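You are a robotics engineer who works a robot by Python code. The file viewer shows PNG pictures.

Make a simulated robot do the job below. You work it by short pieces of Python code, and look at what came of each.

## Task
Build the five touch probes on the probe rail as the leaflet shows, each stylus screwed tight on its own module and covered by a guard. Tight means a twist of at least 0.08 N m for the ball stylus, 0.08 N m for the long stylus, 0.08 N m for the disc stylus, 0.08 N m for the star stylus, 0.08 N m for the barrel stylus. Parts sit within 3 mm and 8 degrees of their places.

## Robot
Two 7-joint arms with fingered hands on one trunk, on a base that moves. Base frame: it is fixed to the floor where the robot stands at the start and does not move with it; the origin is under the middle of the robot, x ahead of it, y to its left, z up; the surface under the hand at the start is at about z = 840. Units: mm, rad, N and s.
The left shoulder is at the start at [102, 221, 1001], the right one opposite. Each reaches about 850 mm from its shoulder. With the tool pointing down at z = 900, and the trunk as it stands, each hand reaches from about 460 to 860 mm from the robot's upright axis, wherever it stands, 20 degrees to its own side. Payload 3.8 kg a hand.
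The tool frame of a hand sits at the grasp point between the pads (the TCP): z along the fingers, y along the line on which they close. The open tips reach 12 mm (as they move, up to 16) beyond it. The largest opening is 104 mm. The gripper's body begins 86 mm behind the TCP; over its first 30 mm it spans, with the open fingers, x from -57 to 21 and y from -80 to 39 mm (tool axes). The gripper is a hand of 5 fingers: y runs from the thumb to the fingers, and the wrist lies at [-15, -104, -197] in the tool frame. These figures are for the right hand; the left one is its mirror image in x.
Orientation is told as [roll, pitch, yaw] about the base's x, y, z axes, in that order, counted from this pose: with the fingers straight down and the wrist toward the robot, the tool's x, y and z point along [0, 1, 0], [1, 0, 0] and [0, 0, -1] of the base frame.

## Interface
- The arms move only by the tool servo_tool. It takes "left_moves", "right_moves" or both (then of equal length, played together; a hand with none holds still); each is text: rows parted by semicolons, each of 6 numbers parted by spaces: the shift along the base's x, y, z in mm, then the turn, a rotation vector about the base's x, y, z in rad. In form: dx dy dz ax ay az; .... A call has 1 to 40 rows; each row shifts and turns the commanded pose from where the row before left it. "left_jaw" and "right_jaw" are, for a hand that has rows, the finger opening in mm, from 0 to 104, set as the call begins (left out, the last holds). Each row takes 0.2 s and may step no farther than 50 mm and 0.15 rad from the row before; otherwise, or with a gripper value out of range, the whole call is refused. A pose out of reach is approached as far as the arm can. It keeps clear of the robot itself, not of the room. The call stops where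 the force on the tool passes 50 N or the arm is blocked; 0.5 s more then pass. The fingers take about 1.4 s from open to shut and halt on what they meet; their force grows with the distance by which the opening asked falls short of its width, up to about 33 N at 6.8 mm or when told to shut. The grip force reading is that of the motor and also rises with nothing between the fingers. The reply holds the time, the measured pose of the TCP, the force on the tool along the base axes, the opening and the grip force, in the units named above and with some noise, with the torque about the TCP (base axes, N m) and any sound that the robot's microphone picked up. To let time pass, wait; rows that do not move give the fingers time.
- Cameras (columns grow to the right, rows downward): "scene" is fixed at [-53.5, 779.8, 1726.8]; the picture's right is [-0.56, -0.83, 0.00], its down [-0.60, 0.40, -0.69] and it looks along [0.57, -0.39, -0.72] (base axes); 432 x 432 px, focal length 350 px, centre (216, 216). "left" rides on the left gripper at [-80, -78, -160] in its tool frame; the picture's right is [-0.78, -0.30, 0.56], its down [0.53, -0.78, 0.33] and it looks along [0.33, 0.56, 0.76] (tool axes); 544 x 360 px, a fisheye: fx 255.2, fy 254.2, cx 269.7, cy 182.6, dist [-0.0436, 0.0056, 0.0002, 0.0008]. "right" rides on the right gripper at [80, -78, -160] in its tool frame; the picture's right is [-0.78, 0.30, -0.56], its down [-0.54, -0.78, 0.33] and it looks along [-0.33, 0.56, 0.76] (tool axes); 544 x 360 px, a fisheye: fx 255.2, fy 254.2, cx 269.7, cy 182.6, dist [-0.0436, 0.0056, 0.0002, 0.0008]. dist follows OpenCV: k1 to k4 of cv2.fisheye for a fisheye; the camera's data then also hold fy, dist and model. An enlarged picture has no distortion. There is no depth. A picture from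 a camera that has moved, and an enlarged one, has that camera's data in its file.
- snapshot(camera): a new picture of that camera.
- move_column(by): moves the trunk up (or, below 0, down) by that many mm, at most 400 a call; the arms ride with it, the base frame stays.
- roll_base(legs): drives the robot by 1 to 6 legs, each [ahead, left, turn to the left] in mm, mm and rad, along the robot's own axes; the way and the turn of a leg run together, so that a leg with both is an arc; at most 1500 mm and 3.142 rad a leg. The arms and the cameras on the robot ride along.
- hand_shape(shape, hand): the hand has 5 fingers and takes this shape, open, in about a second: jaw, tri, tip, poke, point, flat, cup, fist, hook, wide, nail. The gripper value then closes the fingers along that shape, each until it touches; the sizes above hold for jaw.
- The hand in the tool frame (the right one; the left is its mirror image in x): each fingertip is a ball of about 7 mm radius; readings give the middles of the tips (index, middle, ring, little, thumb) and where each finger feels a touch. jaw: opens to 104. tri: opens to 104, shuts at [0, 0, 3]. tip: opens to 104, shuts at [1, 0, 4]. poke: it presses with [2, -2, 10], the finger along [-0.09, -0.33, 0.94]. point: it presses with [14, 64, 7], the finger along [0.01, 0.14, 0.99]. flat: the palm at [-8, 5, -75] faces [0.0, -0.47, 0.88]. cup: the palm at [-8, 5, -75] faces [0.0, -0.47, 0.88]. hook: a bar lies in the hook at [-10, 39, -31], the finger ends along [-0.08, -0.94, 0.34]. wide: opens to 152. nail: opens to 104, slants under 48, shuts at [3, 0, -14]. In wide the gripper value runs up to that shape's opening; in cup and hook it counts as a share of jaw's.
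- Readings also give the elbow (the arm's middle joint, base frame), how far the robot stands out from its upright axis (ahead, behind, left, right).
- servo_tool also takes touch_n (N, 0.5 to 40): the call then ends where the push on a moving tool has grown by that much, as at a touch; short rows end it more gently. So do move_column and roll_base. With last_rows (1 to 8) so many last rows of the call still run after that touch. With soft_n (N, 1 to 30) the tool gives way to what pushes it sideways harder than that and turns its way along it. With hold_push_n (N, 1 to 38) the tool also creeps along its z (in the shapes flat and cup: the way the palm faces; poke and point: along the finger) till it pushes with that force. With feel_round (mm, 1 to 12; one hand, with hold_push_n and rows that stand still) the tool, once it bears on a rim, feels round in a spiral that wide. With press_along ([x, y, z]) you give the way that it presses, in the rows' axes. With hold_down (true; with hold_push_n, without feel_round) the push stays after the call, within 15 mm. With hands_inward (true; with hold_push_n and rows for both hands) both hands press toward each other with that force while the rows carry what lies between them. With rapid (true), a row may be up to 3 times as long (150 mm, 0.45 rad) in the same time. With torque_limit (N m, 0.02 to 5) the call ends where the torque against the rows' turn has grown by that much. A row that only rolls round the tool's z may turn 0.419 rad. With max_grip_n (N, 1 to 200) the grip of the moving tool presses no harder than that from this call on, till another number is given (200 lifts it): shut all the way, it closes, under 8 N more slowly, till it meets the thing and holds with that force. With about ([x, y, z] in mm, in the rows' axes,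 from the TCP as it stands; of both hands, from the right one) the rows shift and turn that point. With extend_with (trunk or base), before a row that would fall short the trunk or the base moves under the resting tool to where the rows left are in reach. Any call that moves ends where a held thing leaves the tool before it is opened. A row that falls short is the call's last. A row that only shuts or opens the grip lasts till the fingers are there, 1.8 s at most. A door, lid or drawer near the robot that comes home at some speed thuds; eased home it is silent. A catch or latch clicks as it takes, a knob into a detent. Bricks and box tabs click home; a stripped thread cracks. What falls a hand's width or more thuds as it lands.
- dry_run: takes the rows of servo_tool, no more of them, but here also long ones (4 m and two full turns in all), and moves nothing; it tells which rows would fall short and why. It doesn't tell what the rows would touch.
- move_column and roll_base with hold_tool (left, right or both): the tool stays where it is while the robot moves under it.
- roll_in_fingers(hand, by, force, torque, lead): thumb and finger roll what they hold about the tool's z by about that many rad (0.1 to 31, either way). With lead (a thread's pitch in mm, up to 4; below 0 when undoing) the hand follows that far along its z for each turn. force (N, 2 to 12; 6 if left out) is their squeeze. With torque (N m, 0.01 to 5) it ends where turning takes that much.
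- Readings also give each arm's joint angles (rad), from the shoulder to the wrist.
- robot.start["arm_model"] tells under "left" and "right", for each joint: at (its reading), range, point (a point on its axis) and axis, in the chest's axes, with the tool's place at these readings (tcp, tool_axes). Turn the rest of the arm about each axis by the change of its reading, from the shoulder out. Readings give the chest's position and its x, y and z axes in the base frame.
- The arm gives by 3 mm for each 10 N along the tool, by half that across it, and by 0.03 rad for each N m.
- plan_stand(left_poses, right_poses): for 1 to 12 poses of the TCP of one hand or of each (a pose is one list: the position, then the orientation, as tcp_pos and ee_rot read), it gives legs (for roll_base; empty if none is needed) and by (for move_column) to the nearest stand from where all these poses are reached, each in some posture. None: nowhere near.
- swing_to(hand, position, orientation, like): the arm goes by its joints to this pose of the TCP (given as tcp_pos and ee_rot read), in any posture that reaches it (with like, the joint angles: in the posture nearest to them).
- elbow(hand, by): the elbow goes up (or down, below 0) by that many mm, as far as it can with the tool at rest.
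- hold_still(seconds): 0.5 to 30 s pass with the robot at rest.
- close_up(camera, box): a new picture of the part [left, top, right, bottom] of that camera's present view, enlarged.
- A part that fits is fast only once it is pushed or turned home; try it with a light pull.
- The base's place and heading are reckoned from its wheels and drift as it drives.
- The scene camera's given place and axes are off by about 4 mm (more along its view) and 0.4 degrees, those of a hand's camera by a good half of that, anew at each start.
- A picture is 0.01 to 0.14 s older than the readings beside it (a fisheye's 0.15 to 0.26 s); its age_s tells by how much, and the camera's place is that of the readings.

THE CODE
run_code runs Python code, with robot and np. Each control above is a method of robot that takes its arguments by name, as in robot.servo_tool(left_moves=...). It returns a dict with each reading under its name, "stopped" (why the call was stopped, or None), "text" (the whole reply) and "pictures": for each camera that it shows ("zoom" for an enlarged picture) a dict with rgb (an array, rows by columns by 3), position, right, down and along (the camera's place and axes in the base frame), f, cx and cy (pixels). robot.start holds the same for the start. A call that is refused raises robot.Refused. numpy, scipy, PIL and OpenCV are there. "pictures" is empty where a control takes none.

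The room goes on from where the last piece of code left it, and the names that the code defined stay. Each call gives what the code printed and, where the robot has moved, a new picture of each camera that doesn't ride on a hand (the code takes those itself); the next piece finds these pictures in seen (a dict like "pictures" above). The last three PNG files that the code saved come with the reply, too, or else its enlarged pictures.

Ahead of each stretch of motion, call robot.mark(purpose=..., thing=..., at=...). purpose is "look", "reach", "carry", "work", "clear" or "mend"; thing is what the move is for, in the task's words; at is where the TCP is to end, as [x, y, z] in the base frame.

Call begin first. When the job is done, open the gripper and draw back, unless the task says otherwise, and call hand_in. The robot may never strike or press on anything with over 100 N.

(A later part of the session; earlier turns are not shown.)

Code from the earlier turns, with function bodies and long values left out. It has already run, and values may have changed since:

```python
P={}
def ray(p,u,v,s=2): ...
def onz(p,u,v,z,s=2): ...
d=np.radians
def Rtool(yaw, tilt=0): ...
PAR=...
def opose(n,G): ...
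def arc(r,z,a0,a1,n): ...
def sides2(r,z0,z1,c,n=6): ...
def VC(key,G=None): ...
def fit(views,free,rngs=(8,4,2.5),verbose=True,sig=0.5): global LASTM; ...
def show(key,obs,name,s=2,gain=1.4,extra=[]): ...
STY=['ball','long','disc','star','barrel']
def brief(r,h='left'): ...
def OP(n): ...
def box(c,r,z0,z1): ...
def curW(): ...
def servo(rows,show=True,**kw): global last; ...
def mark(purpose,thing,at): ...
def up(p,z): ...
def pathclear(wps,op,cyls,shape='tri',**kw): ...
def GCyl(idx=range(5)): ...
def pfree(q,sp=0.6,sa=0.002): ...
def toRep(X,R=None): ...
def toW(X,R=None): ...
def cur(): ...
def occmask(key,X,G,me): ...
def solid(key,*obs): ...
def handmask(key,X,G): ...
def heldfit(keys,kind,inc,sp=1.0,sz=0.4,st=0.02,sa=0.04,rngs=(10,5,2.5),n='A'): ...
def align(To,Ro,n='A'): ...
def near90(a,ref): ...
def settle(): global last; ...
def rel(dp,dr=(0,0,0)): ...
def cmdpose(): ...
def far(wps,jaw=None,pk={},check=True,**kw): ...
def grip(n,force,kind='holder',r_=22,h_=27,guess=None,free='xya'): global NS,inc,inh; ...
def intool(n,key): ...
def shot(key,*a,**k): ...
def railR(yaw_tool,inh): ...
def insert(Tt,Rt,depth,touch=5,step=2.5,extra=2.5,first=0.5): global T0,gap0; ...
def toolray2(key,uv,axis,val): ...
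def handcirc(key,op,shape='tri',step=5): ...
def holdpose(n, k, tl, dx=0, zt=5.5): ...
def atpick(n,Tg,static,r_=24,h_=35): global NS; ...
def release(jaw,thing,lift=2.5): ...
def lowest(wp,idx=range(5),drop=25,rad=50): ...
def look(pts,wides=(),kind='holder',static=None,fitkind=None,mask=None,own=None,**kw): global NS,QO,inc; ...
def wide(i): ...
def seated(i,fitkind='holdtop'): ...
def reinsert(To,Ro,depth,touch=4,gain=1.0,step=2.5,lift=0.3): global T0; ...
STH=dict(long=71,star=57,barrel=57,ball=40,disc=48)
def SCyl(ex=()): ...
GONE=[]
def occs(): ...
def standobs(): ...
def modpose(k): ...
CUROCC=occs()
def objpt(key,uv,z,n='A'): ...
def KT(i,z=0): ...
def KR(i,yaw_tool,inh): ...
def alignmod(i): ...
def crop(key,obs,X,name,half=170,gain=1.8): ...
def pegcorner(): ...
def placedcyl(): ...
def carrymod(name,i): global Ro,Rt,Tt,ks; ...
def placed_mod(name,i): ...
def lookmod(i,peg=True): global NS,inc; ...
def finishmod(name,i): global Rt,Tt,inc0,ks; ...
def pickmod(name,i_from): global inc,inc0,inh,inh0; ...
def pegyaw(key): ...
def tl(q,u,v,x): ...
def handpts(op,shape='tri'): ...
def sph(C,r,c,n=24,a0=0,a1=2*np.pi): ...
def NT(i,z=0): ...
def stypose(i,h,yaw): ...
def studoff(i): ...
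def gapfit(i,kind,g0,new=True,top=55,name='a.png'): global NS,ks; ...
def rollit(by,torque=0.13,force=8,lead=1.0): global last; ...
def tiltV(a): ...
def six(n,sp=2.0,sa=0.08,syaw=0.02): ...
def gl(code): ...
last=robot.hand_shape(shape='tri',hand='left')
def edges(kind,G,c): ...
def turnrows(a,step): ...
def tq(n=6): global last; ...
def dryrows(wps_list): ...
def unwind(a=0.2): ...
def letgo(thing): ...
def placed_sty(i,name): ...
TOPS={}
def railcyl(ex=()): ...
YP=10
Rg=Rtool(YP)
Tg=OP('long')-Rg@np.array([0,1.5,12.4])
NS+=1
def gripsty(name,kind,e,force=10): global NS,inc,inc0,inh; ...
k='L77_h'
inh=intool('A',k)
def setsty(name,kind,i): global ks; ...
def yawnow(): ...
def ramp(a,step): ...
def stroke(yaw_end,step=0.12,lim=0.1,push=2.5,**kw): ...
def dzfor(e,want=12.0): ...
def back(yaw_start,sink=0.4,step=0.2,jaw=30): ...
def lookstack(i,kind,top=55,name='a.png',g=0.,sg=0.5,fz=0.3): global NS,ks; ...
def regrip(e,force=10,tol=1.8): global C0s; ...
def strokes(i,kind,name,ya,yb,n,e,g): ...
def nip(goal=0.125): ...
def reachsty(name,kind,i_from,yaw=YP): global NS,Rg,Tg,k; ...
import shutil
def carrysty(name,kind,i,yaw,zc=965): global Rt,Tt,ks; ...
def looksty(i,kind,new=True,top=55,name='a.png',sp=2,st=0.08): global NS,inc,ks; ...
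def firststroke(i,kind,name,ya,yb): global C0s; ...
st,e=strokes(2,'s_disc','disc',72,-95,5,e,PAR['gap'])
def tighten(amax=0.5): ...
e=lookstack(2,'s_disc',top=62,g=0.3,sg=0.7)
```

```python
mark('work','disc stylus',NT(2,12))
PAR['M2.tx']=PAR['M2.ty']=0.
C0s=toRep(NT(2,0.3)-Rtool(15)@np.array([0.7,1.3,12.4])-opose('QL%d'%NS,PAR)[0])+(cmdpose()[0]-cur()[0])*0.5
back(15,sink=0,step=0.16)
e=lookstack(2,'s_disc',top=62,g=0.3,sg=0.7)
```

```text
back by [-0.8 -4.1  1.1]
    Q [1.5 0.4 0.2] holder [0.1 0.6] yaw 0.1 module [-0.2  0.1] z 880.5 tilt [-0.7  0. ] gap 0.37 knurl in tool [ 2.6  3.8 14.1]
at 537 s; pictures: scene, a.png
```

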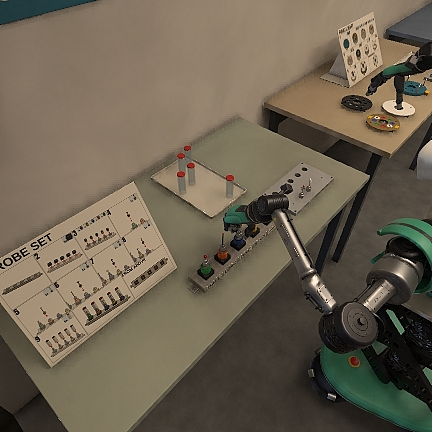

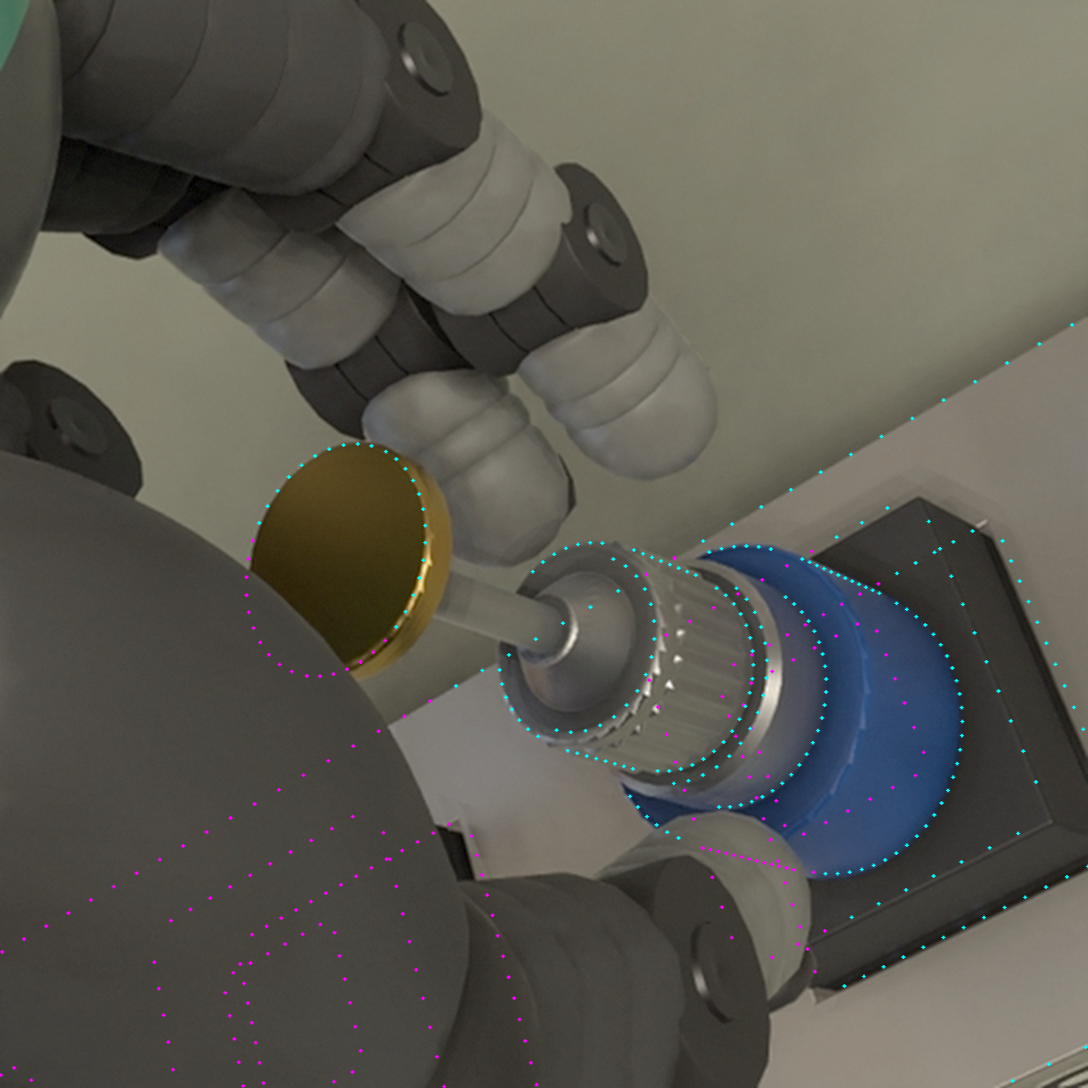

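```python
KT_=np.array([0.7,1.3,12.4])
def finaltight(e,amax=0.75,force=13):
    dd=curW()[1]@(e-KT_)
    if np.abs(dd).max()>0.7: servo([rel(dd)],show=False,left_jaw=24)
    servo(np.zeros((3,6)),left_jaw=0,max_grip_n=force,show=False); brief(last); y0=yawnow()
    servo(turnrows(amax,0.04),torque_limit=0.135); print('    turned %.0f'%(y0-yawnow())); return tq(6)
m=finaltight(e); brief(last); e=lookstack(2,'s_disc',top=62,g=0.3,sg=0.7)
```

```text
t 539.5 stop None | pos [498.6, 323.0, 922.1] rot [-0.2 -0.2 14.7] F [0.6, -0.8, 0.1] T [0.01, 0.01, 0.02] gap 9.6 grip 9.8
    ['left_mean force: [0.13, 0.07, 0.22]', 'left_touch: [[-5.4, 7.2, 3.8], [5.8, 8.8, 3.9], -, -, [0.8, -8.2, 2.7]]', "left joints allow a turn about the tool's z of: [1.92, -1.047]"]
    tips [[-8.6, 9.1, 4.6], [9.1, 12.2, 3.7]] [0.0, -13.1, 3.2] q [ 1.72  1.84 -1.04  2.02  1.48 -1.27  0.48] chest [93.4, -159.3, 1008.2]
t 545.1 stop stopped in row 16 (left hand): the torque grew by the amount asked; the commanded pose is now the measured one | pos [499.2, 322.8, 922.1] rot [  0.1  -0.5 -18. ] F [-1.2, -0.3, 0.6] T [0.0, -0.07, 0.13] gap 8.9 grip 12.5
    ['left_touch: [[-4.9, 6.6, 3.8], [6.5, 8.1, 3.7], -, -, [-0.6, -7.5, 3.6]]', "left joints allow a turn about the tool's z of: [1.396, -1.571]", 'stopped in row 16 (left hand): the torque grew by the amount asked; the commanded pose is now the measured one']
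    tips [[-9.7, 9.4, 4.0], [9.0, 11.8, 3.7]] [-0.8, -11.8, 3.6] q [ 1.82  1.8  -1.16  1.82  1.85 -1.25 -0.28] chest [91.1, -158.5, 1010.4]
    turned 33
    Tz [0.09, 0.1, 0.13, 0.14, 0.14, 0.13] mean 0.122
t 548.2 stop None | pos [499.2, 322.9, 922.0] rot [  0.1  -0.4 -18.2] F [-0.6, 0.1, 1.4] T [0.01, 0.0, 0.13] gap 8.9 grip 13.1
    ['left_mean force: [-1.17, 0.6, 0.77]', 'left_touch: [[-5.4, 7.2, 4.5], [5.6, 7.1, 4.0], -, -, [0.3, -7.4, 3.3]]']
    tips [[-9.7, 9.4, 4.0], [9.0, 11.8, 3.7]] [-0.8, -11.8, 3.6] q [ 1.82  1.8  -1.16  1.82  1.85 -1.26 -0.28] chest [91.1, -158.5, 1010.4]
    Q [ 2.   1.2 -1.1] holder [0.1 0.3] yaw -1.6 module [0.6 0.2] z 880.4 tilt [0.  1.2] gap 0.26 knurl in tool [0.4 1.5 9.8]
at 548 s; pictures: scene, a.png
```

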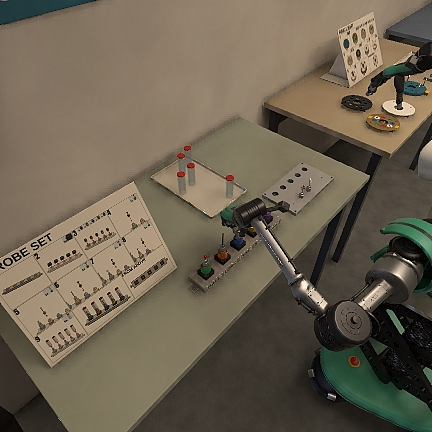

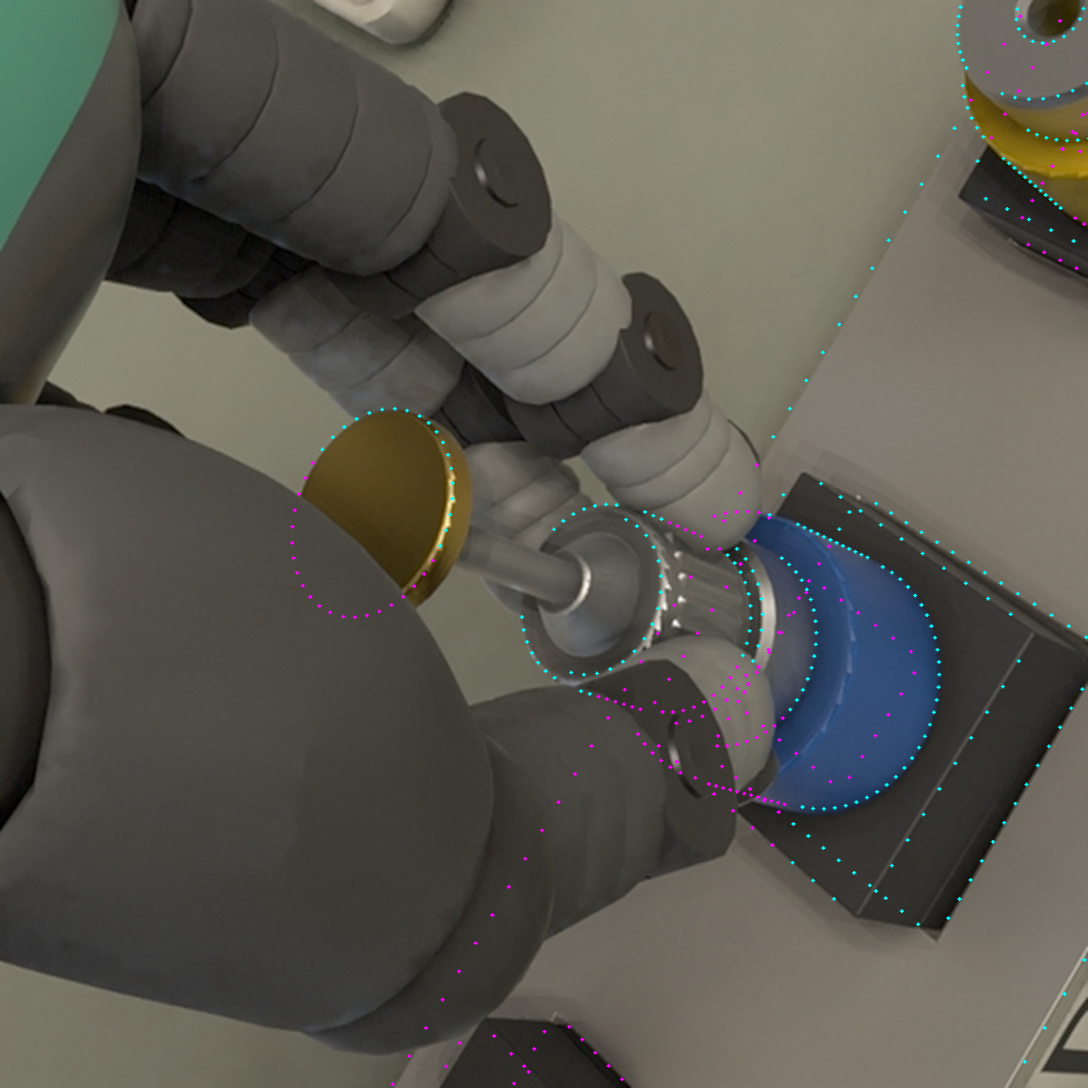

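```python
unwind(0.2); letgo('disc stylus'); placed_sty(2,'disc'); PAR['M2.tx']=PAR['M2.ty']=0.
PAR.update(star_z=54.5,star_r=2.3,bar_r=4.3,bar_z0=38.,bar_z1=54.)
_edges7=edges
def edges(kind,G,c):
    az=np.arctan2(c[1],c[0])
    if kind=='s_star': return np.vstack([edges('kn2',G,c),sph([0,0,G['star_z']],G['star_r'],c,16,-2.2,2.2)]+sides2(1.9,23,33,c,8))
    if kind=='s_barrel': return np.vstack([edges('kn2',G,c),arc(G['bar_r'],G['bar_z0'],az-1.3,az+1.3,12)]+sides2(G['bar_r'],G['bar_z0']+1,G['bar_z1']-1,c,12))
    return _edges7(kind,G,c)
def reachsty(name,kind,i_from,yaw=YP):
    global NS,Tg,Rg,k
    Rg=Rtool(yaw); Tg=OP(name)-Rg@np.array([0.2,1.3,12.2]); p0,Rq=curW(); ff=np.array([-2.2,-0.4,0.3])
    zc=TOPS[i_from][1]+30; z2=max(OP(n_)[2]+STH[n_] for n_ in STY if n_ not in GONE)+45
    wp=[(up(p0,zc+12),Rq),(up(Tg+ff,max(z2,zc-15)),Rg),(Tg+ff,Rg)]
    c=pathclear(wp,34,SCyl(GONE+[name])+GCyl()+railcyl([i_from])); print('room',c.min()); assert c.min()>=7
    mark('reach',name+' stylus',Tg); far(wp,pk=dict(v=40,blend=22))
    CUROCC.clear(); oth=[(n_,'kn2') for n_ in STY if n_ not in GONE and n_!=name]
    NS+=1; k='L%d_h'%NS; shot(k,'left',box(OP(name),45,0,STH[name]+4))
    fit({k:[('stand','stand'),(name,'kn2')]+oth},pfree('QL%d'%NS,2,0.001),rngs=(20,14,8,4,2))
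    e=Tg-(curW()[0]+opose('QL%d'%NS,PAR)[0]); print('to go',e.round(2)); show(k,[('stand','stand'),(name,kind)]+oth,'b.png'); return e
e=reachsty('star','s_star',2)
```

```text
t 549.0 stop None | pos [500.0, 322.3, 923.6] rot [-0.1 -0.3 -6.9] F [-0.2, -0.1, -1.2] T [0.0, -0.04, 0.06] gap 8.6 grip 13.1
    ['left_touch: [[-5.1, 6.0, 4.4], [7.4, 9.6, 4.7], -, -, [2.2, -7.1, 2.6]]', "left joints allow a turn about the tool's z of: [1.571, -1.396]"]
    tips [[-8.8, 7.9, 4.0], [8.1, 13.0, 4.5]] [0.9, -11.7, 2.7] q [ 1.79  1.83 -1.13  1.9   1.73 -1.23 -0.02] chest [91.4, -158.5, 1010.3]
room 27.0
t 554.0 stop None | pos [556.7, -13.0, 868.3] rot [0.3 0.  9.6] F [-0.5, -0.2, 0.5] T [-0.01, -0.03, -0.03] gap 34.1 grip 0.0
    ["left joints allow a turn about the tool's z of: [4.014, -2.094]"]
    tips [[-8.2, 23.7, 4.4], [8.0, 24.1, 4.5]] [0.2, -24.8, 2.7] q [ 1.76  0.92 -1.21  2.19  1.   -1.69  1.31] chest [91.0, -158.9, 1013.3]
    15 rows; err [-1.41 -2.52 -0.17] [ 0.33  0.11 -0.22]
views {'L105_h': (122, 0.31)}
QL105.x=1.68(0.09)  QL105.y=1.26(0.10)  QL105.z=0.82(0.20)  QL105.a=0.031(0.05)  QL105.tx=-0.021(0.05)  QL105.ty=-0.024(0.05)
to go [ 1.92  1.66 -0.95]
at 554 s; pictures: scene, b.png
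```

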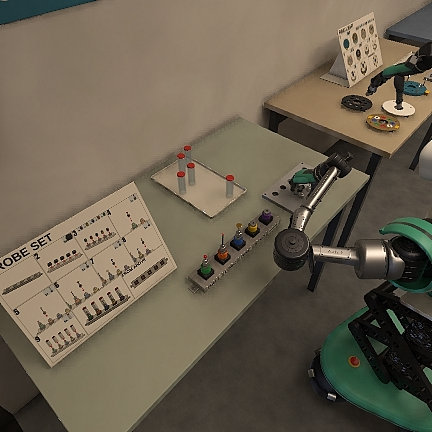

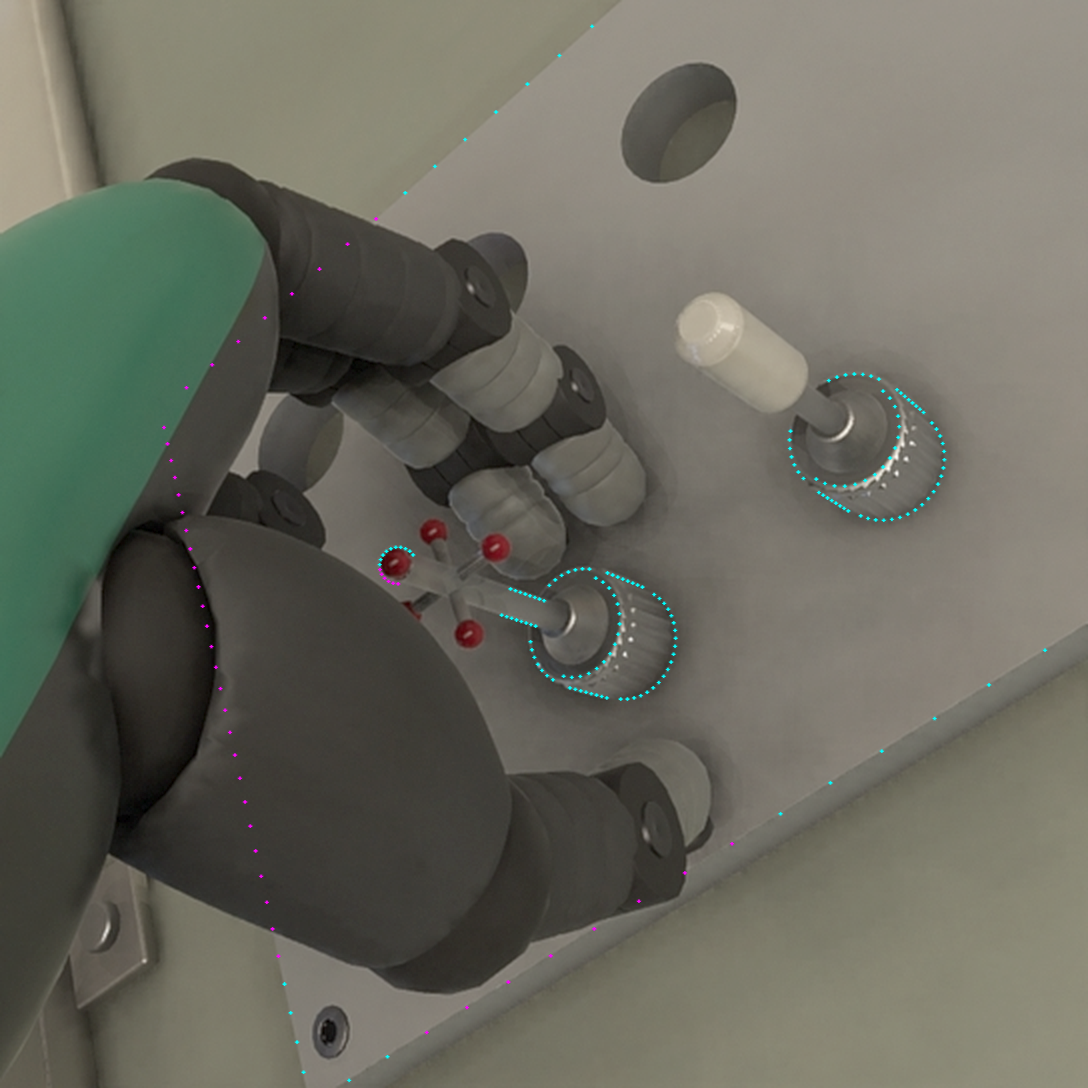

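```python
def onaxis(key,uv,n):
    q=VC(key); o=q['position']; dd=ray(q,*uv,2); c=OP(n); t=((c-o)[:2]@dd[:2])/(dd[:2]@dd[:2]); X=o+t*dd; return (X-c).round(1)
print('star top',onaxis(k,(396,566),'star'),'hub',onaxis(k,(455,583),'star'),'barrel top',onaxis(k,(704,322),'barrel'),'barrel low',onaxis(k,(778,382),'barrel'))
hz=OP('star')[2]+onaxis(k,(455,583),'star')[2]
print('arms',[np.round(np.linalg.norm((onz(VC(k),u,v,hz)-OP('star'))[:2]),1) for u,v in((432,532),(496,547),(468,634))])
def toolrays(key,uv):
    T,R,_,_=P[key]['hand']; T,R=toW(T,R); q=VC(key); return (q['position']-T)@R, ray(q,*uv,2)@R
def tri2(L):
    A=np.zeros((3,3));b=np.zeros(3)
    for o,dd in L:
        dd=dd/np.linalg.norm(dd); M_=np.eye(3)-np.outer(dd,dd); A+=M_; b+=M_@o
    X=np.linalg.solve(A,b); return X.round(1),[round(float(np.linalg.norm(np.cross(X-o,dd/np.linalg.norm(dd)))),1) for o,dd in L]
print('little PIP cap',tri2([toolrays('S67',(138,410)),toolrays('S78',(518,585))]))
print('little DIP cap',tri2([toolrays('S67',(250,415)),toolrays('S78',(632,460))]))
for key,uv in (('S72',(100,325)),('S72',(232,370))):
    o,dd=toolrays(key,uv); print(key,[(o+dd*(x-o[0])/dd[0]).round(0).tolist() for x in (42,46,50)])
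```

```text
star top [-0.1  0.1 54.8] hub [ 0.2 -0.1 43.3] barrel top [ 0.3 -0.5 55.2] barrel low [ 0.  -0.1 35.7]
arms [np.float64(9.1), np.float64(7.9), np.float64(7.4)]
little PIP cap (array([ 50. ,   8.5, -48.3]), [0.4, 0.4])
little DIP cap (array([ 40.8,  -8.2, -56.2]), [0.4, 0.4])
S72 [[42.0, 35.0, -17.0], [46.0, 29.0, -27.0], [50.0, 22.0, -37.0]]
S72 [[42.0, 1.0, -41.0], [46.0, -5.0, -51.0], [50.0, -11.0, -60.0]]
at 554 s; pictures: none, as the robot has not moved
```

```python
PAR.update(star_z=54.8,star_r=2.1,bar_r=4.6,bar_z0=35.,bar_z1=54.)
fit({k:[('star','s_star'),('barrel','s_barrel')]},{'star_z':(None,1),'star_r':(None,0.3),'bar_r':(None,0.5),'bar_z0':(None,2)},rngs=(8,4,2)); show(k,[('star','s_star'),('barrel','s_barrel')],'c.png')
gripsty('star','s_star',e); shutil.copy('a.png','b.png')
assert np.abs(inh[1][:2,2]).max()<0.07
carrysty('star','s_star',3,62)
```

```text
views {'L105_h': (153, 0.28)}
star_z=54.80(0.23)  star_r=2.02(0.12)  bar_r=4.60(0.06)  bar_z0=36.91(0.21)
t 556.9 stop None | pos [558.4, -10.8, 866.5] rot [0.2 0.  9.6] F [-0.1, -0.3, 0.3] T [0.0, -0.01, 0.0] gap 11.7 grip 6.9
    ['left_mean force: [-0.23, -0.04, 0.16]', 'left_touch: [[-4.8, 6.2, 4.3], [6.1, 6.1, 4.1], -, -, [0.3, -9.0, 3.1]]']
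    tips [[-8.0, 10.4, 3.8], [8.7, 9.8, 4.9]] [0.0, -15.4, 2.8] q [ 1.76  0.92 -1.21  2.18  1.   -1.68  1.3 ] chest [90.7, -158.9, 1013.3]
views {'L106_h': (58, 0.31)}
A.x=561.40(0.17)  A.y=-8.43(0.17)  A.z=854.81(0.19)  A.tx=-0.481(0.58)  A.ty=-0.288(0.52)
    in tool [-0.05  0.69 12.2 ] axis [ 0.013 -0.005 -1.   ] moved [ 0.25  0.04 -0.  ]
room 13.0
t 560.0 stop None | pos [519.9, 253.0, 934.2] rot [-0.1 -0.1 62.1] F [-0.2, 0.2, -0.1] T [-0.03, 0.01, 0.06] gap 10.6 grip 7.0
    ['left_touch: [[-5.4, 6.0, 3.8], [6.0, 5.7, 3.4], -, -, [-0.5, -10.3, 3.8]]', "left joints allow a turn about the tool's z of: [2.967, 0.0]"]
    tips [[-8.0, 10.4, 3.8], [9.5, 8.6, 4.8]] [-1.0, -15.7, 3.1] q [ 2.04  1.41 -1.31  2.07  1.09 -1.96  1.53] chest [90.5, -158.8, 1014.2]
    13 rows; err [ 2.47 -1.3   1.61] [ 0.09 -0.08  0.26]
views {'L107_h': (34, 0.36)}
A.x=519.17(0.11)  A.y=253.66(0.23)  A.z=922.15(0.29)  A.tx=0.748(0.62)  A.ty=-0.442(0.32)  A.a=66.142(0.01)
    slip [-0.52 -0.7   0.01]
QL107 [0.92 1.08 0.6 ] [ 0.11  0.08 -0.09]
    M [0.09 1.46] knurl-nose [ 2.79 -0.59 12.73] tilt [ 0.8 -0.5] stud end [ 2.83 -0.52  7.73]
at 560 s; pictures: scene, c.png, b.png, a.png
```

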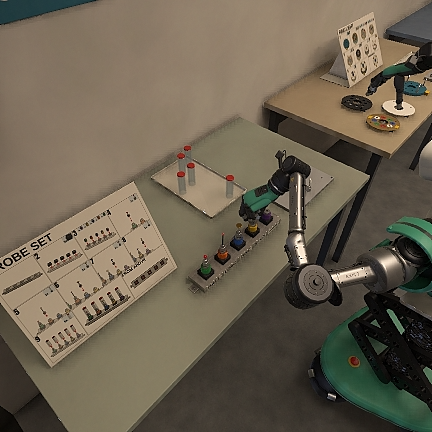

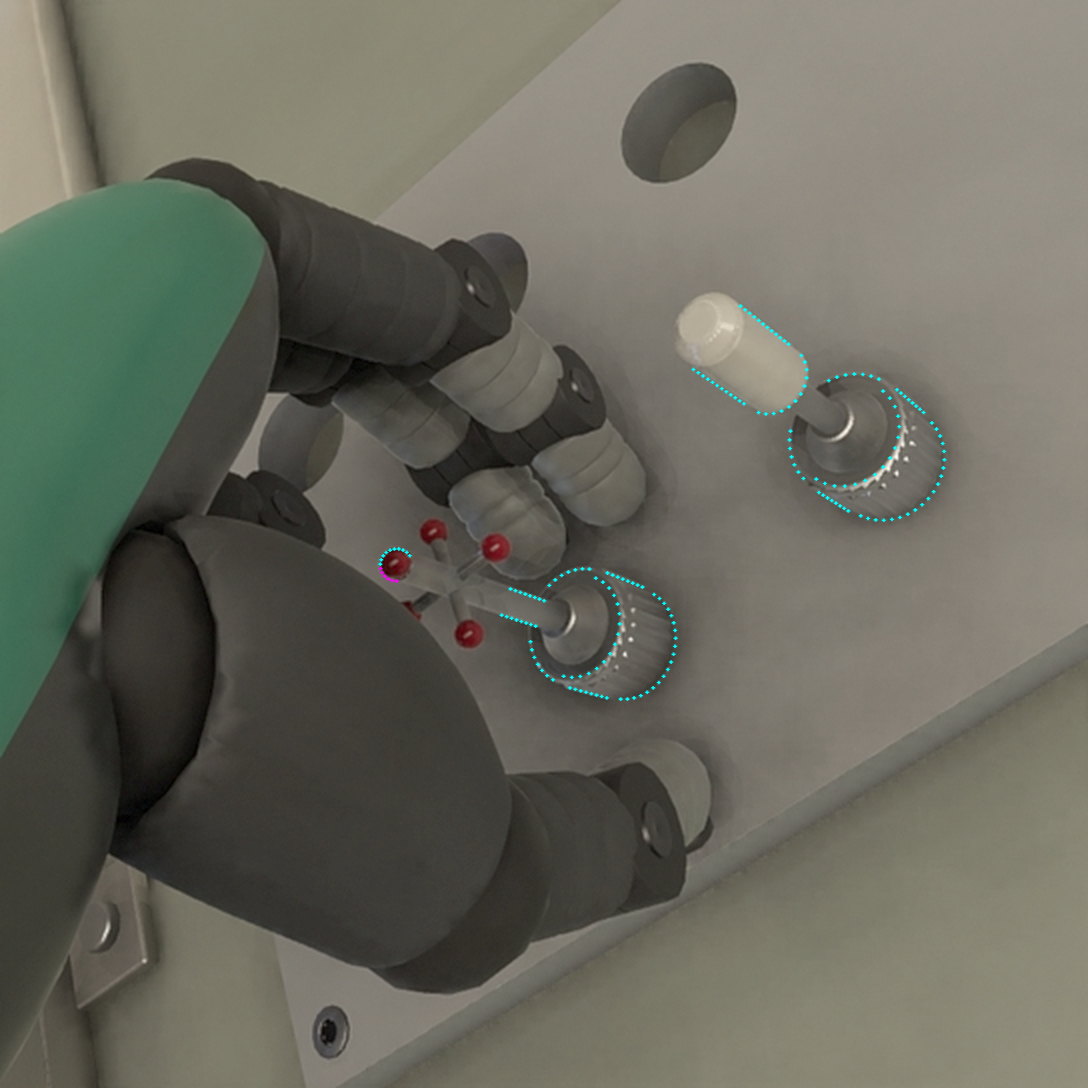

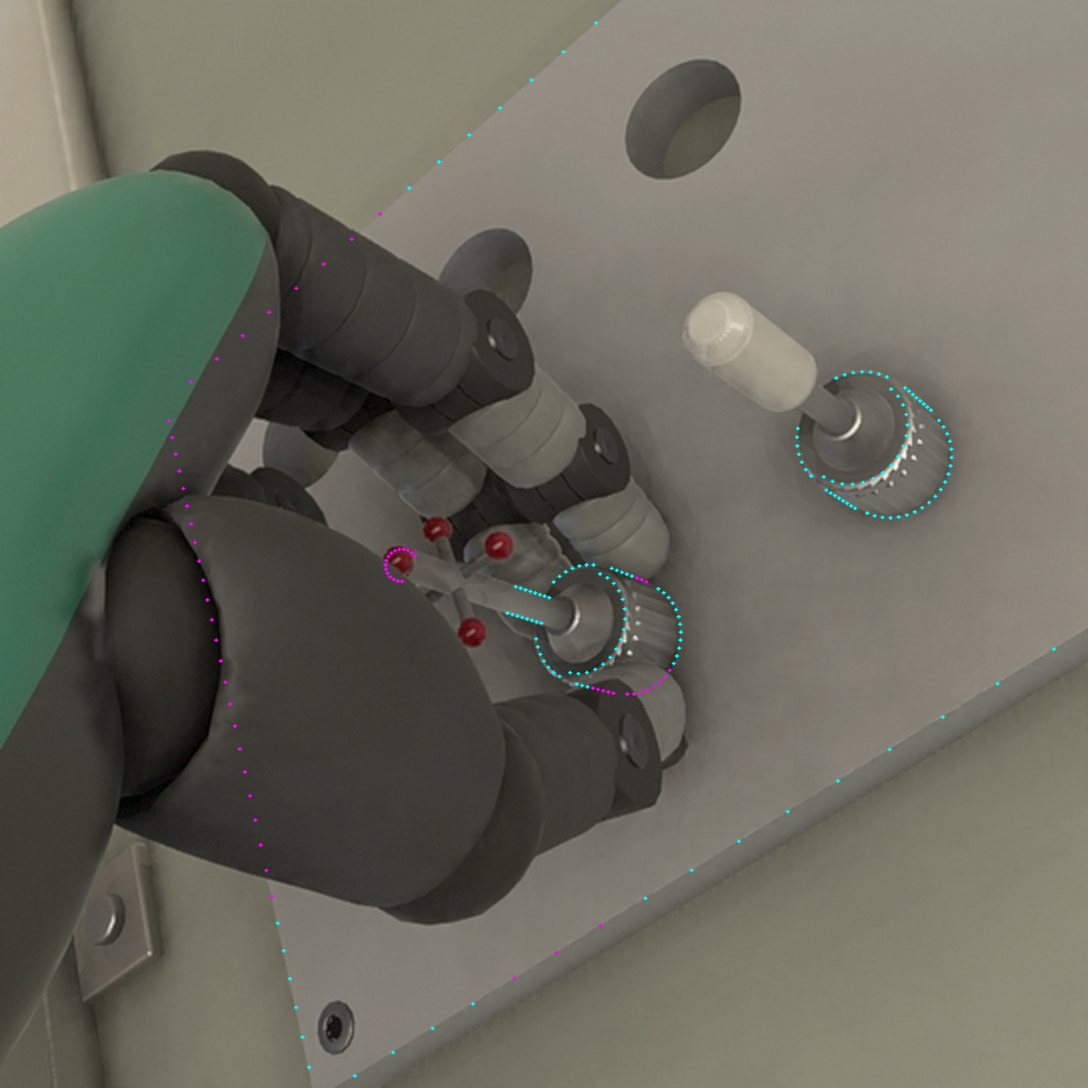

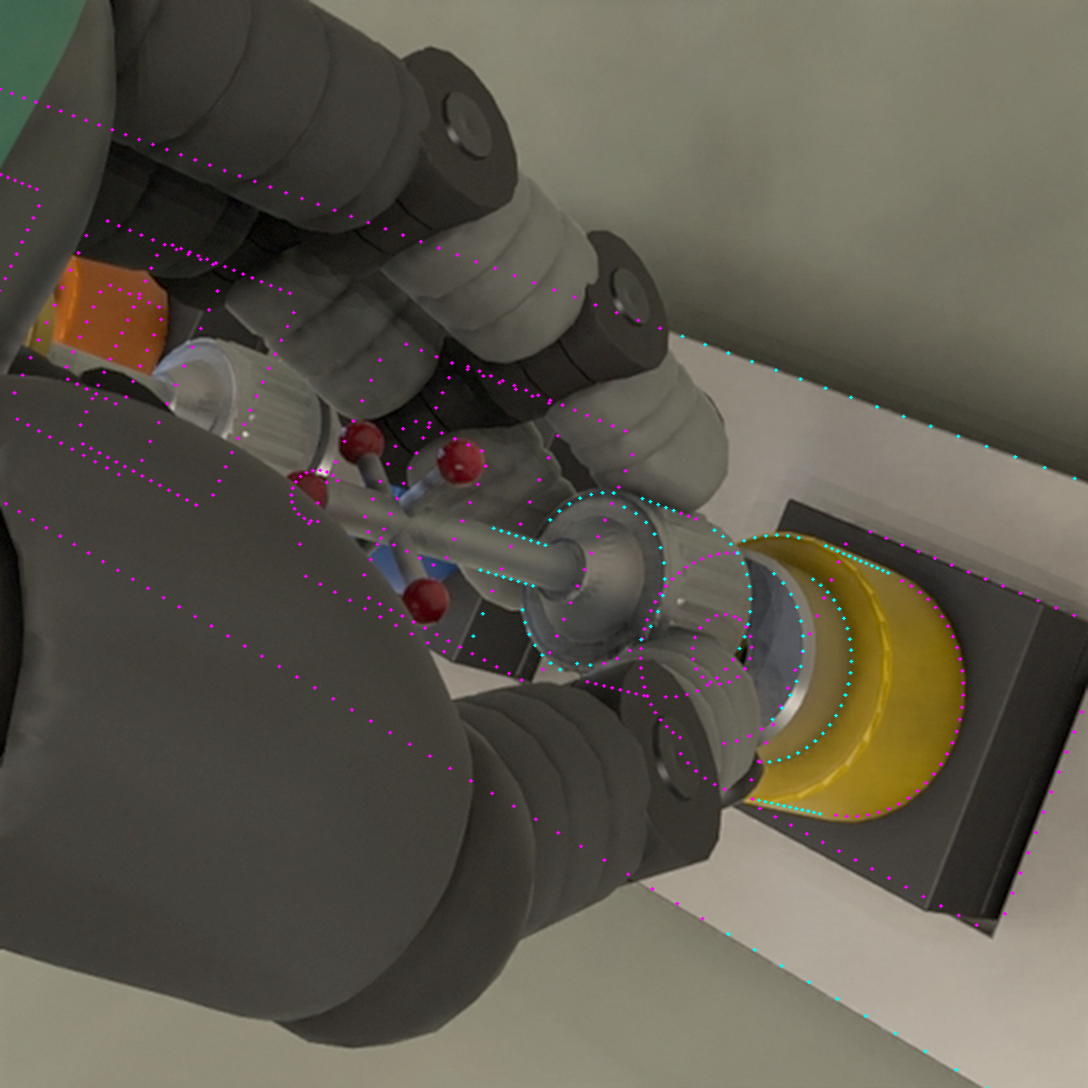

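```python
setsty('star','s_star',3)
```

```text
views {'L108_h': (41, 0.55)}
A.x=515.71(0.10)  A.y=255.88(0.25)  A.z=915.48(0.29)  A.tx=0.261(0.71)  A.ty=-0.452(0.32)  A.a=66.222(0.01)
    slip [-0.48 -0.79 -0.04]
QL108 [ 1.56 -0.47  1.53] [ 0.04  0.13 -0.14]
    M [0.29 1.43] knurl-nose [-0.22  0.13  6.99] tilt [ 0.4 -0.6] stud end [-0.17  0.16  1.99]
stopped in row 8 (left hand): the force on the tool changed by as much as was asked; the commanded pose now lies on the row's line, as far along as the tool got
t 564.0 stop None | pos [514.8, 253.1, 924.6] rot [-0.1 -0.1 62.2] F [0.7, -0.1, 0.2] T [-0.01, 0.01, 0.02] gap 10.5 grip 6.3
    ['left_mean force: [0.52, -0.34, 0.85]', 'left_touch: [[-6.9, 5.4, 4.7], [4.2, 4.8, 3.3], -, -, [-0.4, -9.6, 3.0]]']
    tips [[-8.0, 10.4, 3.8], [9.2, 9.5, 3.4]] [0.5, -16.0, 3.1] q [ 2.02  1.43 -1.31  2.1   1.09 -1.95  1.55] chest [90.6, -158.9, 1014.2]
views {'L109_h': (35, 0.24)}
A.x=514.36(0.10)  A.y=253.89(0.25)  A.z=912.40(0.28)  A.tx=0.438(0.83)  A.ty=-0.070(0.35)  A.a=66.259(0.01)
    slip [-0.59 -0.96 -0.05]
QL109 [ 1.08 -0.01  0.25] [-0.06  0.07  0.08]
    M [-0.99  0.28] knurl-nose [-0.82 -0.29  2.62] tilt [0.5 0. ] stud end [-0.82 -0.25 -2.38]
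at 564 s; pictures: scene, a.png
```

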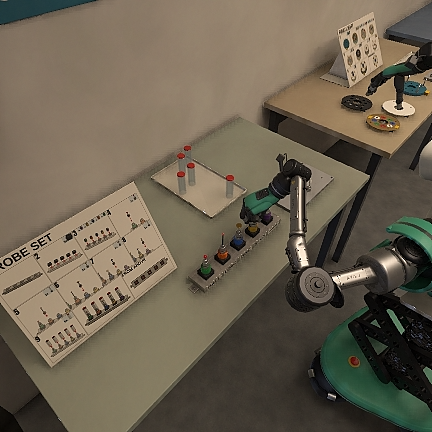

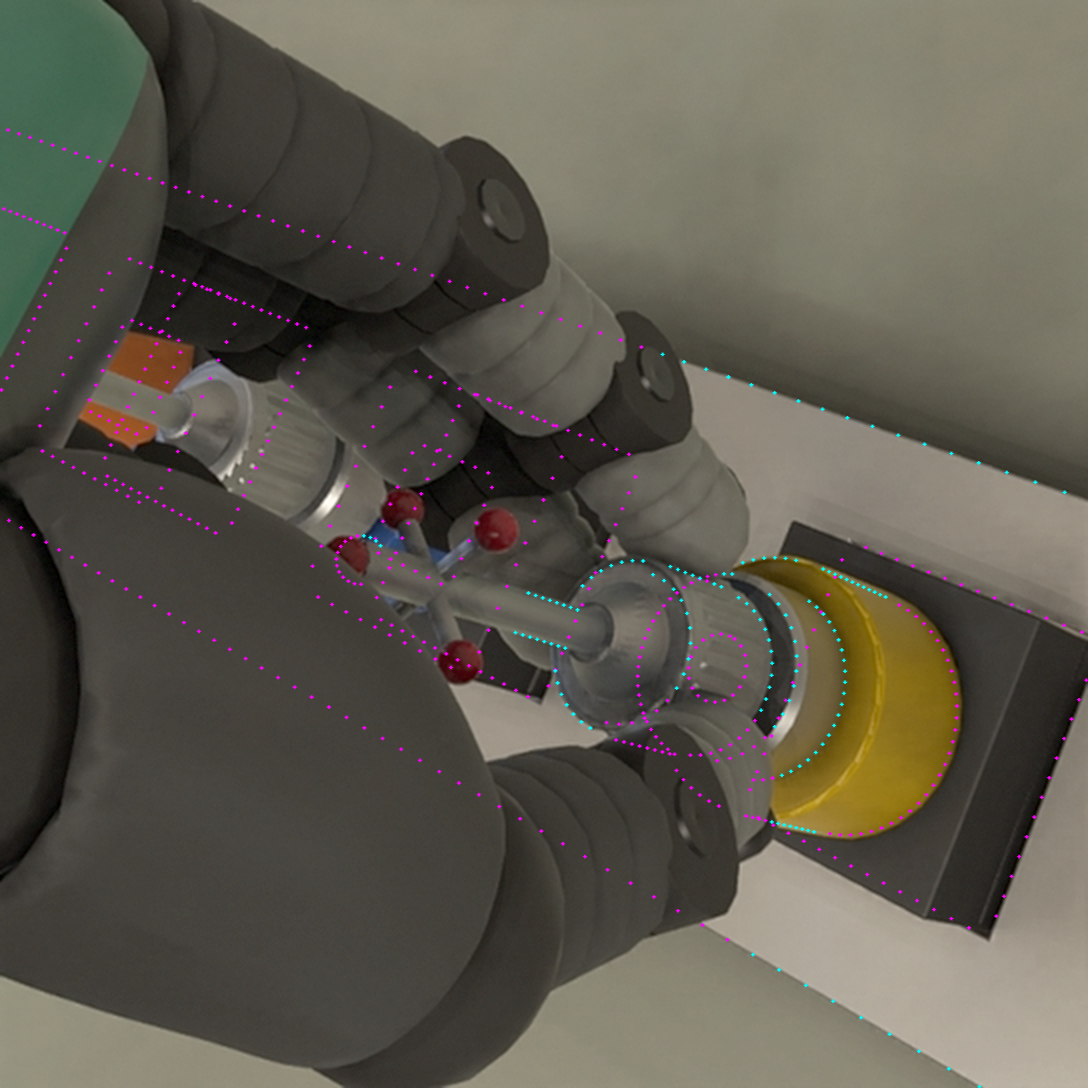

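```python
KW=np.array([0.3,1.3,12.3])
st,e=firststroke(3,'s_star','star',61,-105)
if st is None: st,e=strokes(3,'s_star','star',61,-105,2,e,PAR['gap'])
```

```text
t 569.7 stop None | pos [515.9, 255.1, 925.4] rot [-1.000e-01 -5.000e-01 -1.056e+02] F [0.1, -1.8, 1.4] T [-0.03, 0.01, 0.03] gap 10.9 grip 10.4
    ['left_touch: [[-5.6, 6.8, 3.7], [6.2, 6.1, 5.6], -, -, [-0.5, -9.2, 1.9]]', "left joints allow a turn about the tool's z of: [0.0, -2.967]"]
    tips [[-8.9, 10.1, 4.4], [9.0, 9.7, 2.9]] [0.2, -14.6, 3.2] q [ 1.9   1.24 -1.21  1.28  2.17 -2.   -1.55] chest [90.5, -159.0, 1014.2]
    turned 168 deg elbow [248.4, 331.2, 1008.2]
    back by [-0.5 -1.5 -0.5]
    Q [ 0.7 -0.1 -0.3] holder [-0.2  0.1] yaw -0.3 module [-0.2  0.5] z 880.6 tilt [-0.1 -0.1] gap 2.43 knurl in tool [-0.1  0.2 11.5]
t 582.5 stop None | pos [517.1, 253.3, 923.8] rot [ 1.00e-01 -5.00e-01 -1.05e+02] F [-0.9, -0.9, 2.5] T [0.01, 0.0, -0.01] gap 8.8 grip 10.0
    ['left_touch: [[-5.4, 5.9, 3.9], [5.9, 7.4, 3.8], -, -, [-0.2, -8.4, 2.4]]', "left joints allow a turn about the tool's z of: [0.0, -2.967]"]
    tips [[-9.5, 9.3, 4.1], [9.1, 11.3, 4.0]] [0.2, -14.5, 2.5] q [ 1.78  1.23 -1.05  1.28  2.12 -2.02 -1.52] chest [90.0, -159.1, 1014.0]
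    turned 166 deg elbow [252.5, 326.8, 1001.9]
    back by [-2.1 -2.3  1.8]
    Q [2.1 0.2 0.9] holder [0.3 0.3] yaw -0.1 module [0.5 0.8] z 880.5 tilt [ 0.  -0.1] gap 2.11 knurl in tool [-0.   2.1 11.2]
t 595.3 stop None | pos [517.2, 254.3, 921.2] rot [-1.000e-01 -2.000e-01 -1.054e+02] F [-0.9, -1.0, 3.5] T [-0.03, 0.01, 0.02] gap 10.0 grip 10.5
    ['left_touch: [[-6.0, 7.1, 4.5], [5.8, 7.3, 3.1], -, -, [0.7, -7.9, 2.4]]', "left joints allow a turn about the tool's z of: [0.0, -2.967]"]
    tips [[-9.7, 10.9, 3.3], [8.9, 11.1, 4.3]] [0.4, -13.1, 3.0] q [ 1.75  1.22 -1.01  1.29  2.1  -2.03 -1.51] chest [90.1, -158.8, 1014.2]
    turned 166 deg elbow [253.5, 328.7, 1000.8]
    back by [-0.8 -1.1  2. ]
    Q [ 1.2 -0.7 -0.3] holder [ 0.  -0.1] yaw -1.4 module [ 0.  -0.1] z 880.5 tilt [ 0.  -0.2] gap 1.72 knurl in tool [-0.   1.7 12.8]
at 601 s; pictures: scene, a.png
```

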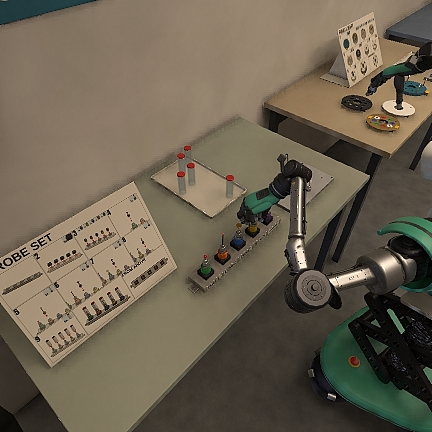

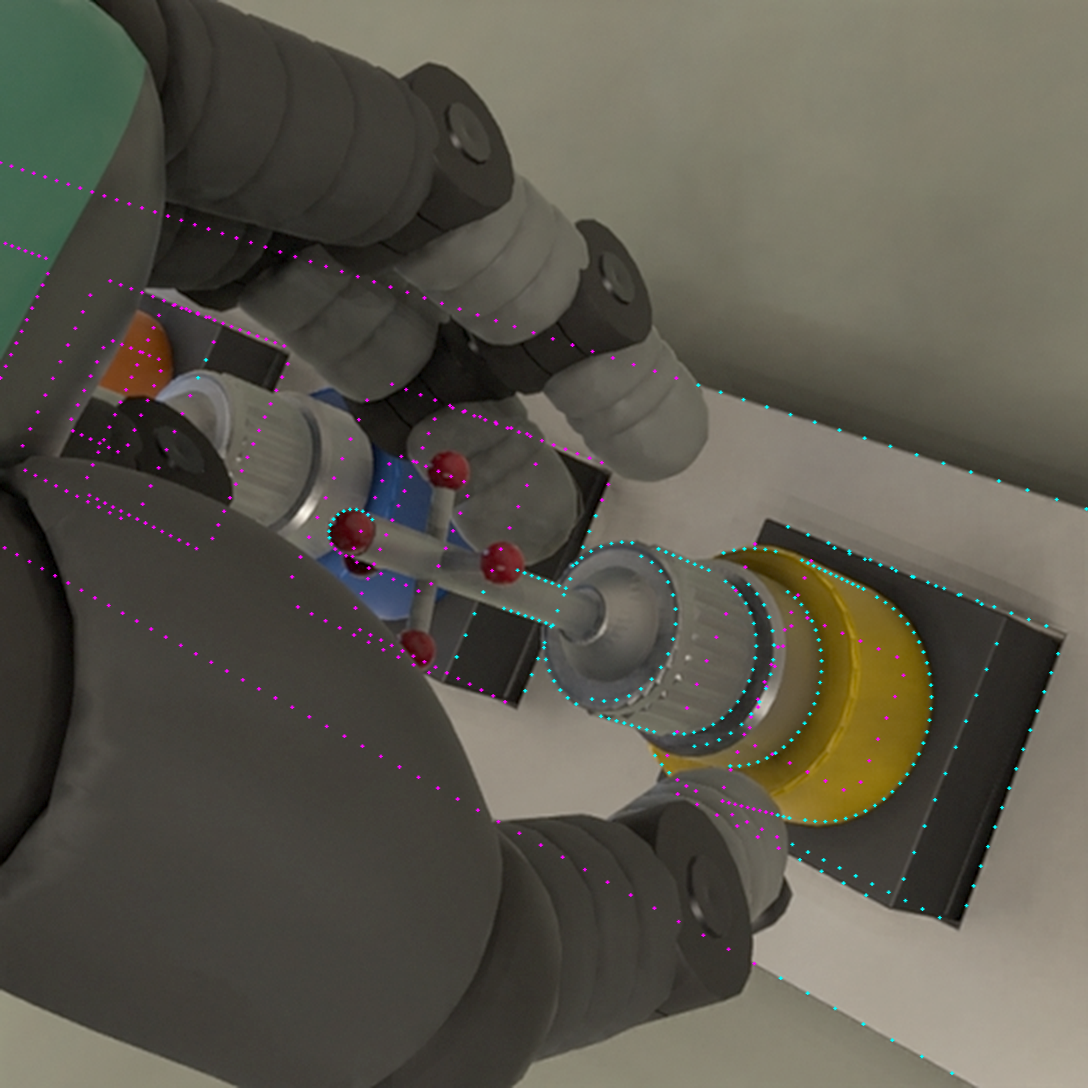

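```python
st,e=strokes(3,'s_star','star',61,-105,3,e,PAR['gap'])
def laststroke(e,yb,force=13,lim=0.12):
    global C0s
    dd=curW()[1]@(e-KT_)
    if np.hypot(*dd[:2])>0.9 or abs(dd[2])>1.2: servo([rel(dd)],show=False,left_jaw=24)
    servo(np.zeros((3,6)),left_jaw=0,max_grip_n=force,show=False); C0s=cmdpose()[0]; y0=yawnow()
    w=ramp(d(y0-yb),0.08); servo([np.r_[0,0,-0.13*x,0,0,-x] for x in w],torque_limit=lim); print('    turned %.0f'%(y0-yawnow())); return last['stopped']
if st is None and PAR['gap']<0.8:
    st=laststroke(e,-100)
    if st is not None: m=tq(6); e=lookstack(3,'s_star',top=71,g=0.3,sg=0.7)
```

```text
t 608.0 stop None | pos [516.3, 254.2, 923.8] rot [  -0.3   -0.3 -105.3] F [-1.3, 0.9, 3.3] T [0.0, 0.02, 0.0] gap 8.3 grip 9.9
    ['left_touch: [[-5.7, 7.1, 4.2], [5.9, 7.8, 4.2], -, -, [0.3, -7.9, 3.3]]', "left joints allow a turn about the tool's z of: [0.0, -2.967]"]
    tips [[-7.6, 9.7, 4.5], [9.4, 11.5, 4.0]] [0.5, -12.8, 3.3] q [ 1.73  1.22 -0.98  1.28  2.1  -2.03 -1.51] chest [88.8, -159.1, 1018.7]
    turned 166 deg elbow [253.2, 324.3, 999.3]
    back by [-0.4 -1.   0.5]
    Q [ 1.3  1.2 -0.3] holder [ 0.2 -0.4] yaw -1.2 module [ 0.3 -0.1] z 880.5 tilt [ 0.1 -0.1] gap 1.38 knurl in tool [-0.1  1.9 11.7]
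t 621.1 stop None | pos [517.0, 252.8, 922.2] rot [-1.00e-01 -2.00e-01 -1.05e+02] F [-1.1, 0.9, 3.0] T [0.02, 0.05, -0.02] gap 10.6 grip 10.2
    ['left_touch: [[-6.4, 7.9, 3.2], [5.0, 7.9, 3.5], -, -, [-0.9, -6.7, 3.1]]', "left joints allow a turn about the tool's z of: [0.0, -2.967]"]
    tips [[-8.9, 10.6, 4.4], [8.7, 12.4, 3.4]] [-2.3, -12.7, 2.7] q [ 1.67  1.2  -0.92  1.29  2.07 -2.03 -1.51] chest [87.1, -158.4, 1020.9]
    turned 166 deg elbow [252.1, 325.9, 1001.2]
    back by [-0.5 -0.8  1.9]
    Q [0.7 0.8 0.7] holder [ 0.4 -0.5] yaw -0.6 module [ 0.5 -0.3] z 880.6 tilt [ 0.1 -0.2] gap 1.01 knurl in tool [ 0.8  1.1 12.9]
t 634.2 stop None | pos [518.6, 253.6, 923.7] rot [  -0.3   -0.2 -105.1] F [-0.3, 1.2, 2.0] T [-0.01, 0.02, 0.0] gap 8.8 grip 10.2
    ['left_touch: [[-4.9, 5.2, 4.2], [7.2, 7.6, 3.9], -, -, [1.4, -8.6, 3.1]]', "left joints allow a turn about the tool's z of: [0.0, -2.967]"]
    tips [[-8.9, 8.5, 2.2], [8.9, 12.9, 3.5]] [0.8, -13.8, 3.6] q [ 1.69  1.2  -0.95  1.28  2.08 -2.03 -1.52] chest [86.7, -158.4, 1023.5]
    turned 166 deg elbow [256.2, 324.9, 1000.7]
    back by [-1.5 -0.9  0.7]
    Q [ 1.4 -0.3  1.1] holder [ 0.1 -0.5] yaw -0.5 module [ 0.4 -0.6] z 880.6 tilt [ 0.  -0.3] gap 0.64 knurl in tool [ 1.5  0.5 13. ]
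t 649.2 stop stopped in row 29 (left hand): the torque grew by the amount asked; the commanded pose is now the measured one | pos [514.5, 250.2, 922.8] rot [ -0.1  -0.4 -63.4] F [-0.3, 0.9, 0.1] T [0.03, -0.04, 0.15] gap 9.2 grip 13.2
    ['left_touch: [[-6.5, 6.6, 3.9], [6.0, 6.9, 3.8], -, -, [-0.8, -8.5, 3.3]]', "left joints allow a turn about the tool's z of: [0.698, -2.269]", 'stopped in row 29 (left hand): the torque grew by the amount asked; the commanded pose is now the measured one']
    tips [[-10.2, 10.7, 3.6], [8.4, 10.7, 4.3]] [-1.7, -12.4, 2.2] q [ 1.59  1.51 -0.94  1.61  2.11 -1.52 -0.93] chest [87.4, -158.0, 1021.1]
    turned 124
    Tz [0.14, 0.12, 0.17, 0.15, 0.14, 0.13] mean 0.142
    Q [1.6 0.9 0.1] holder [ 0.2 -0.3] yaw -1.8 module [ 0.5 -1. ] z 880.4 tilt [1.6 0.5] gap 0.52 knurl in tool [-0.1  1.8 11.3]
at 652 s; pictures: scene, a.png
```

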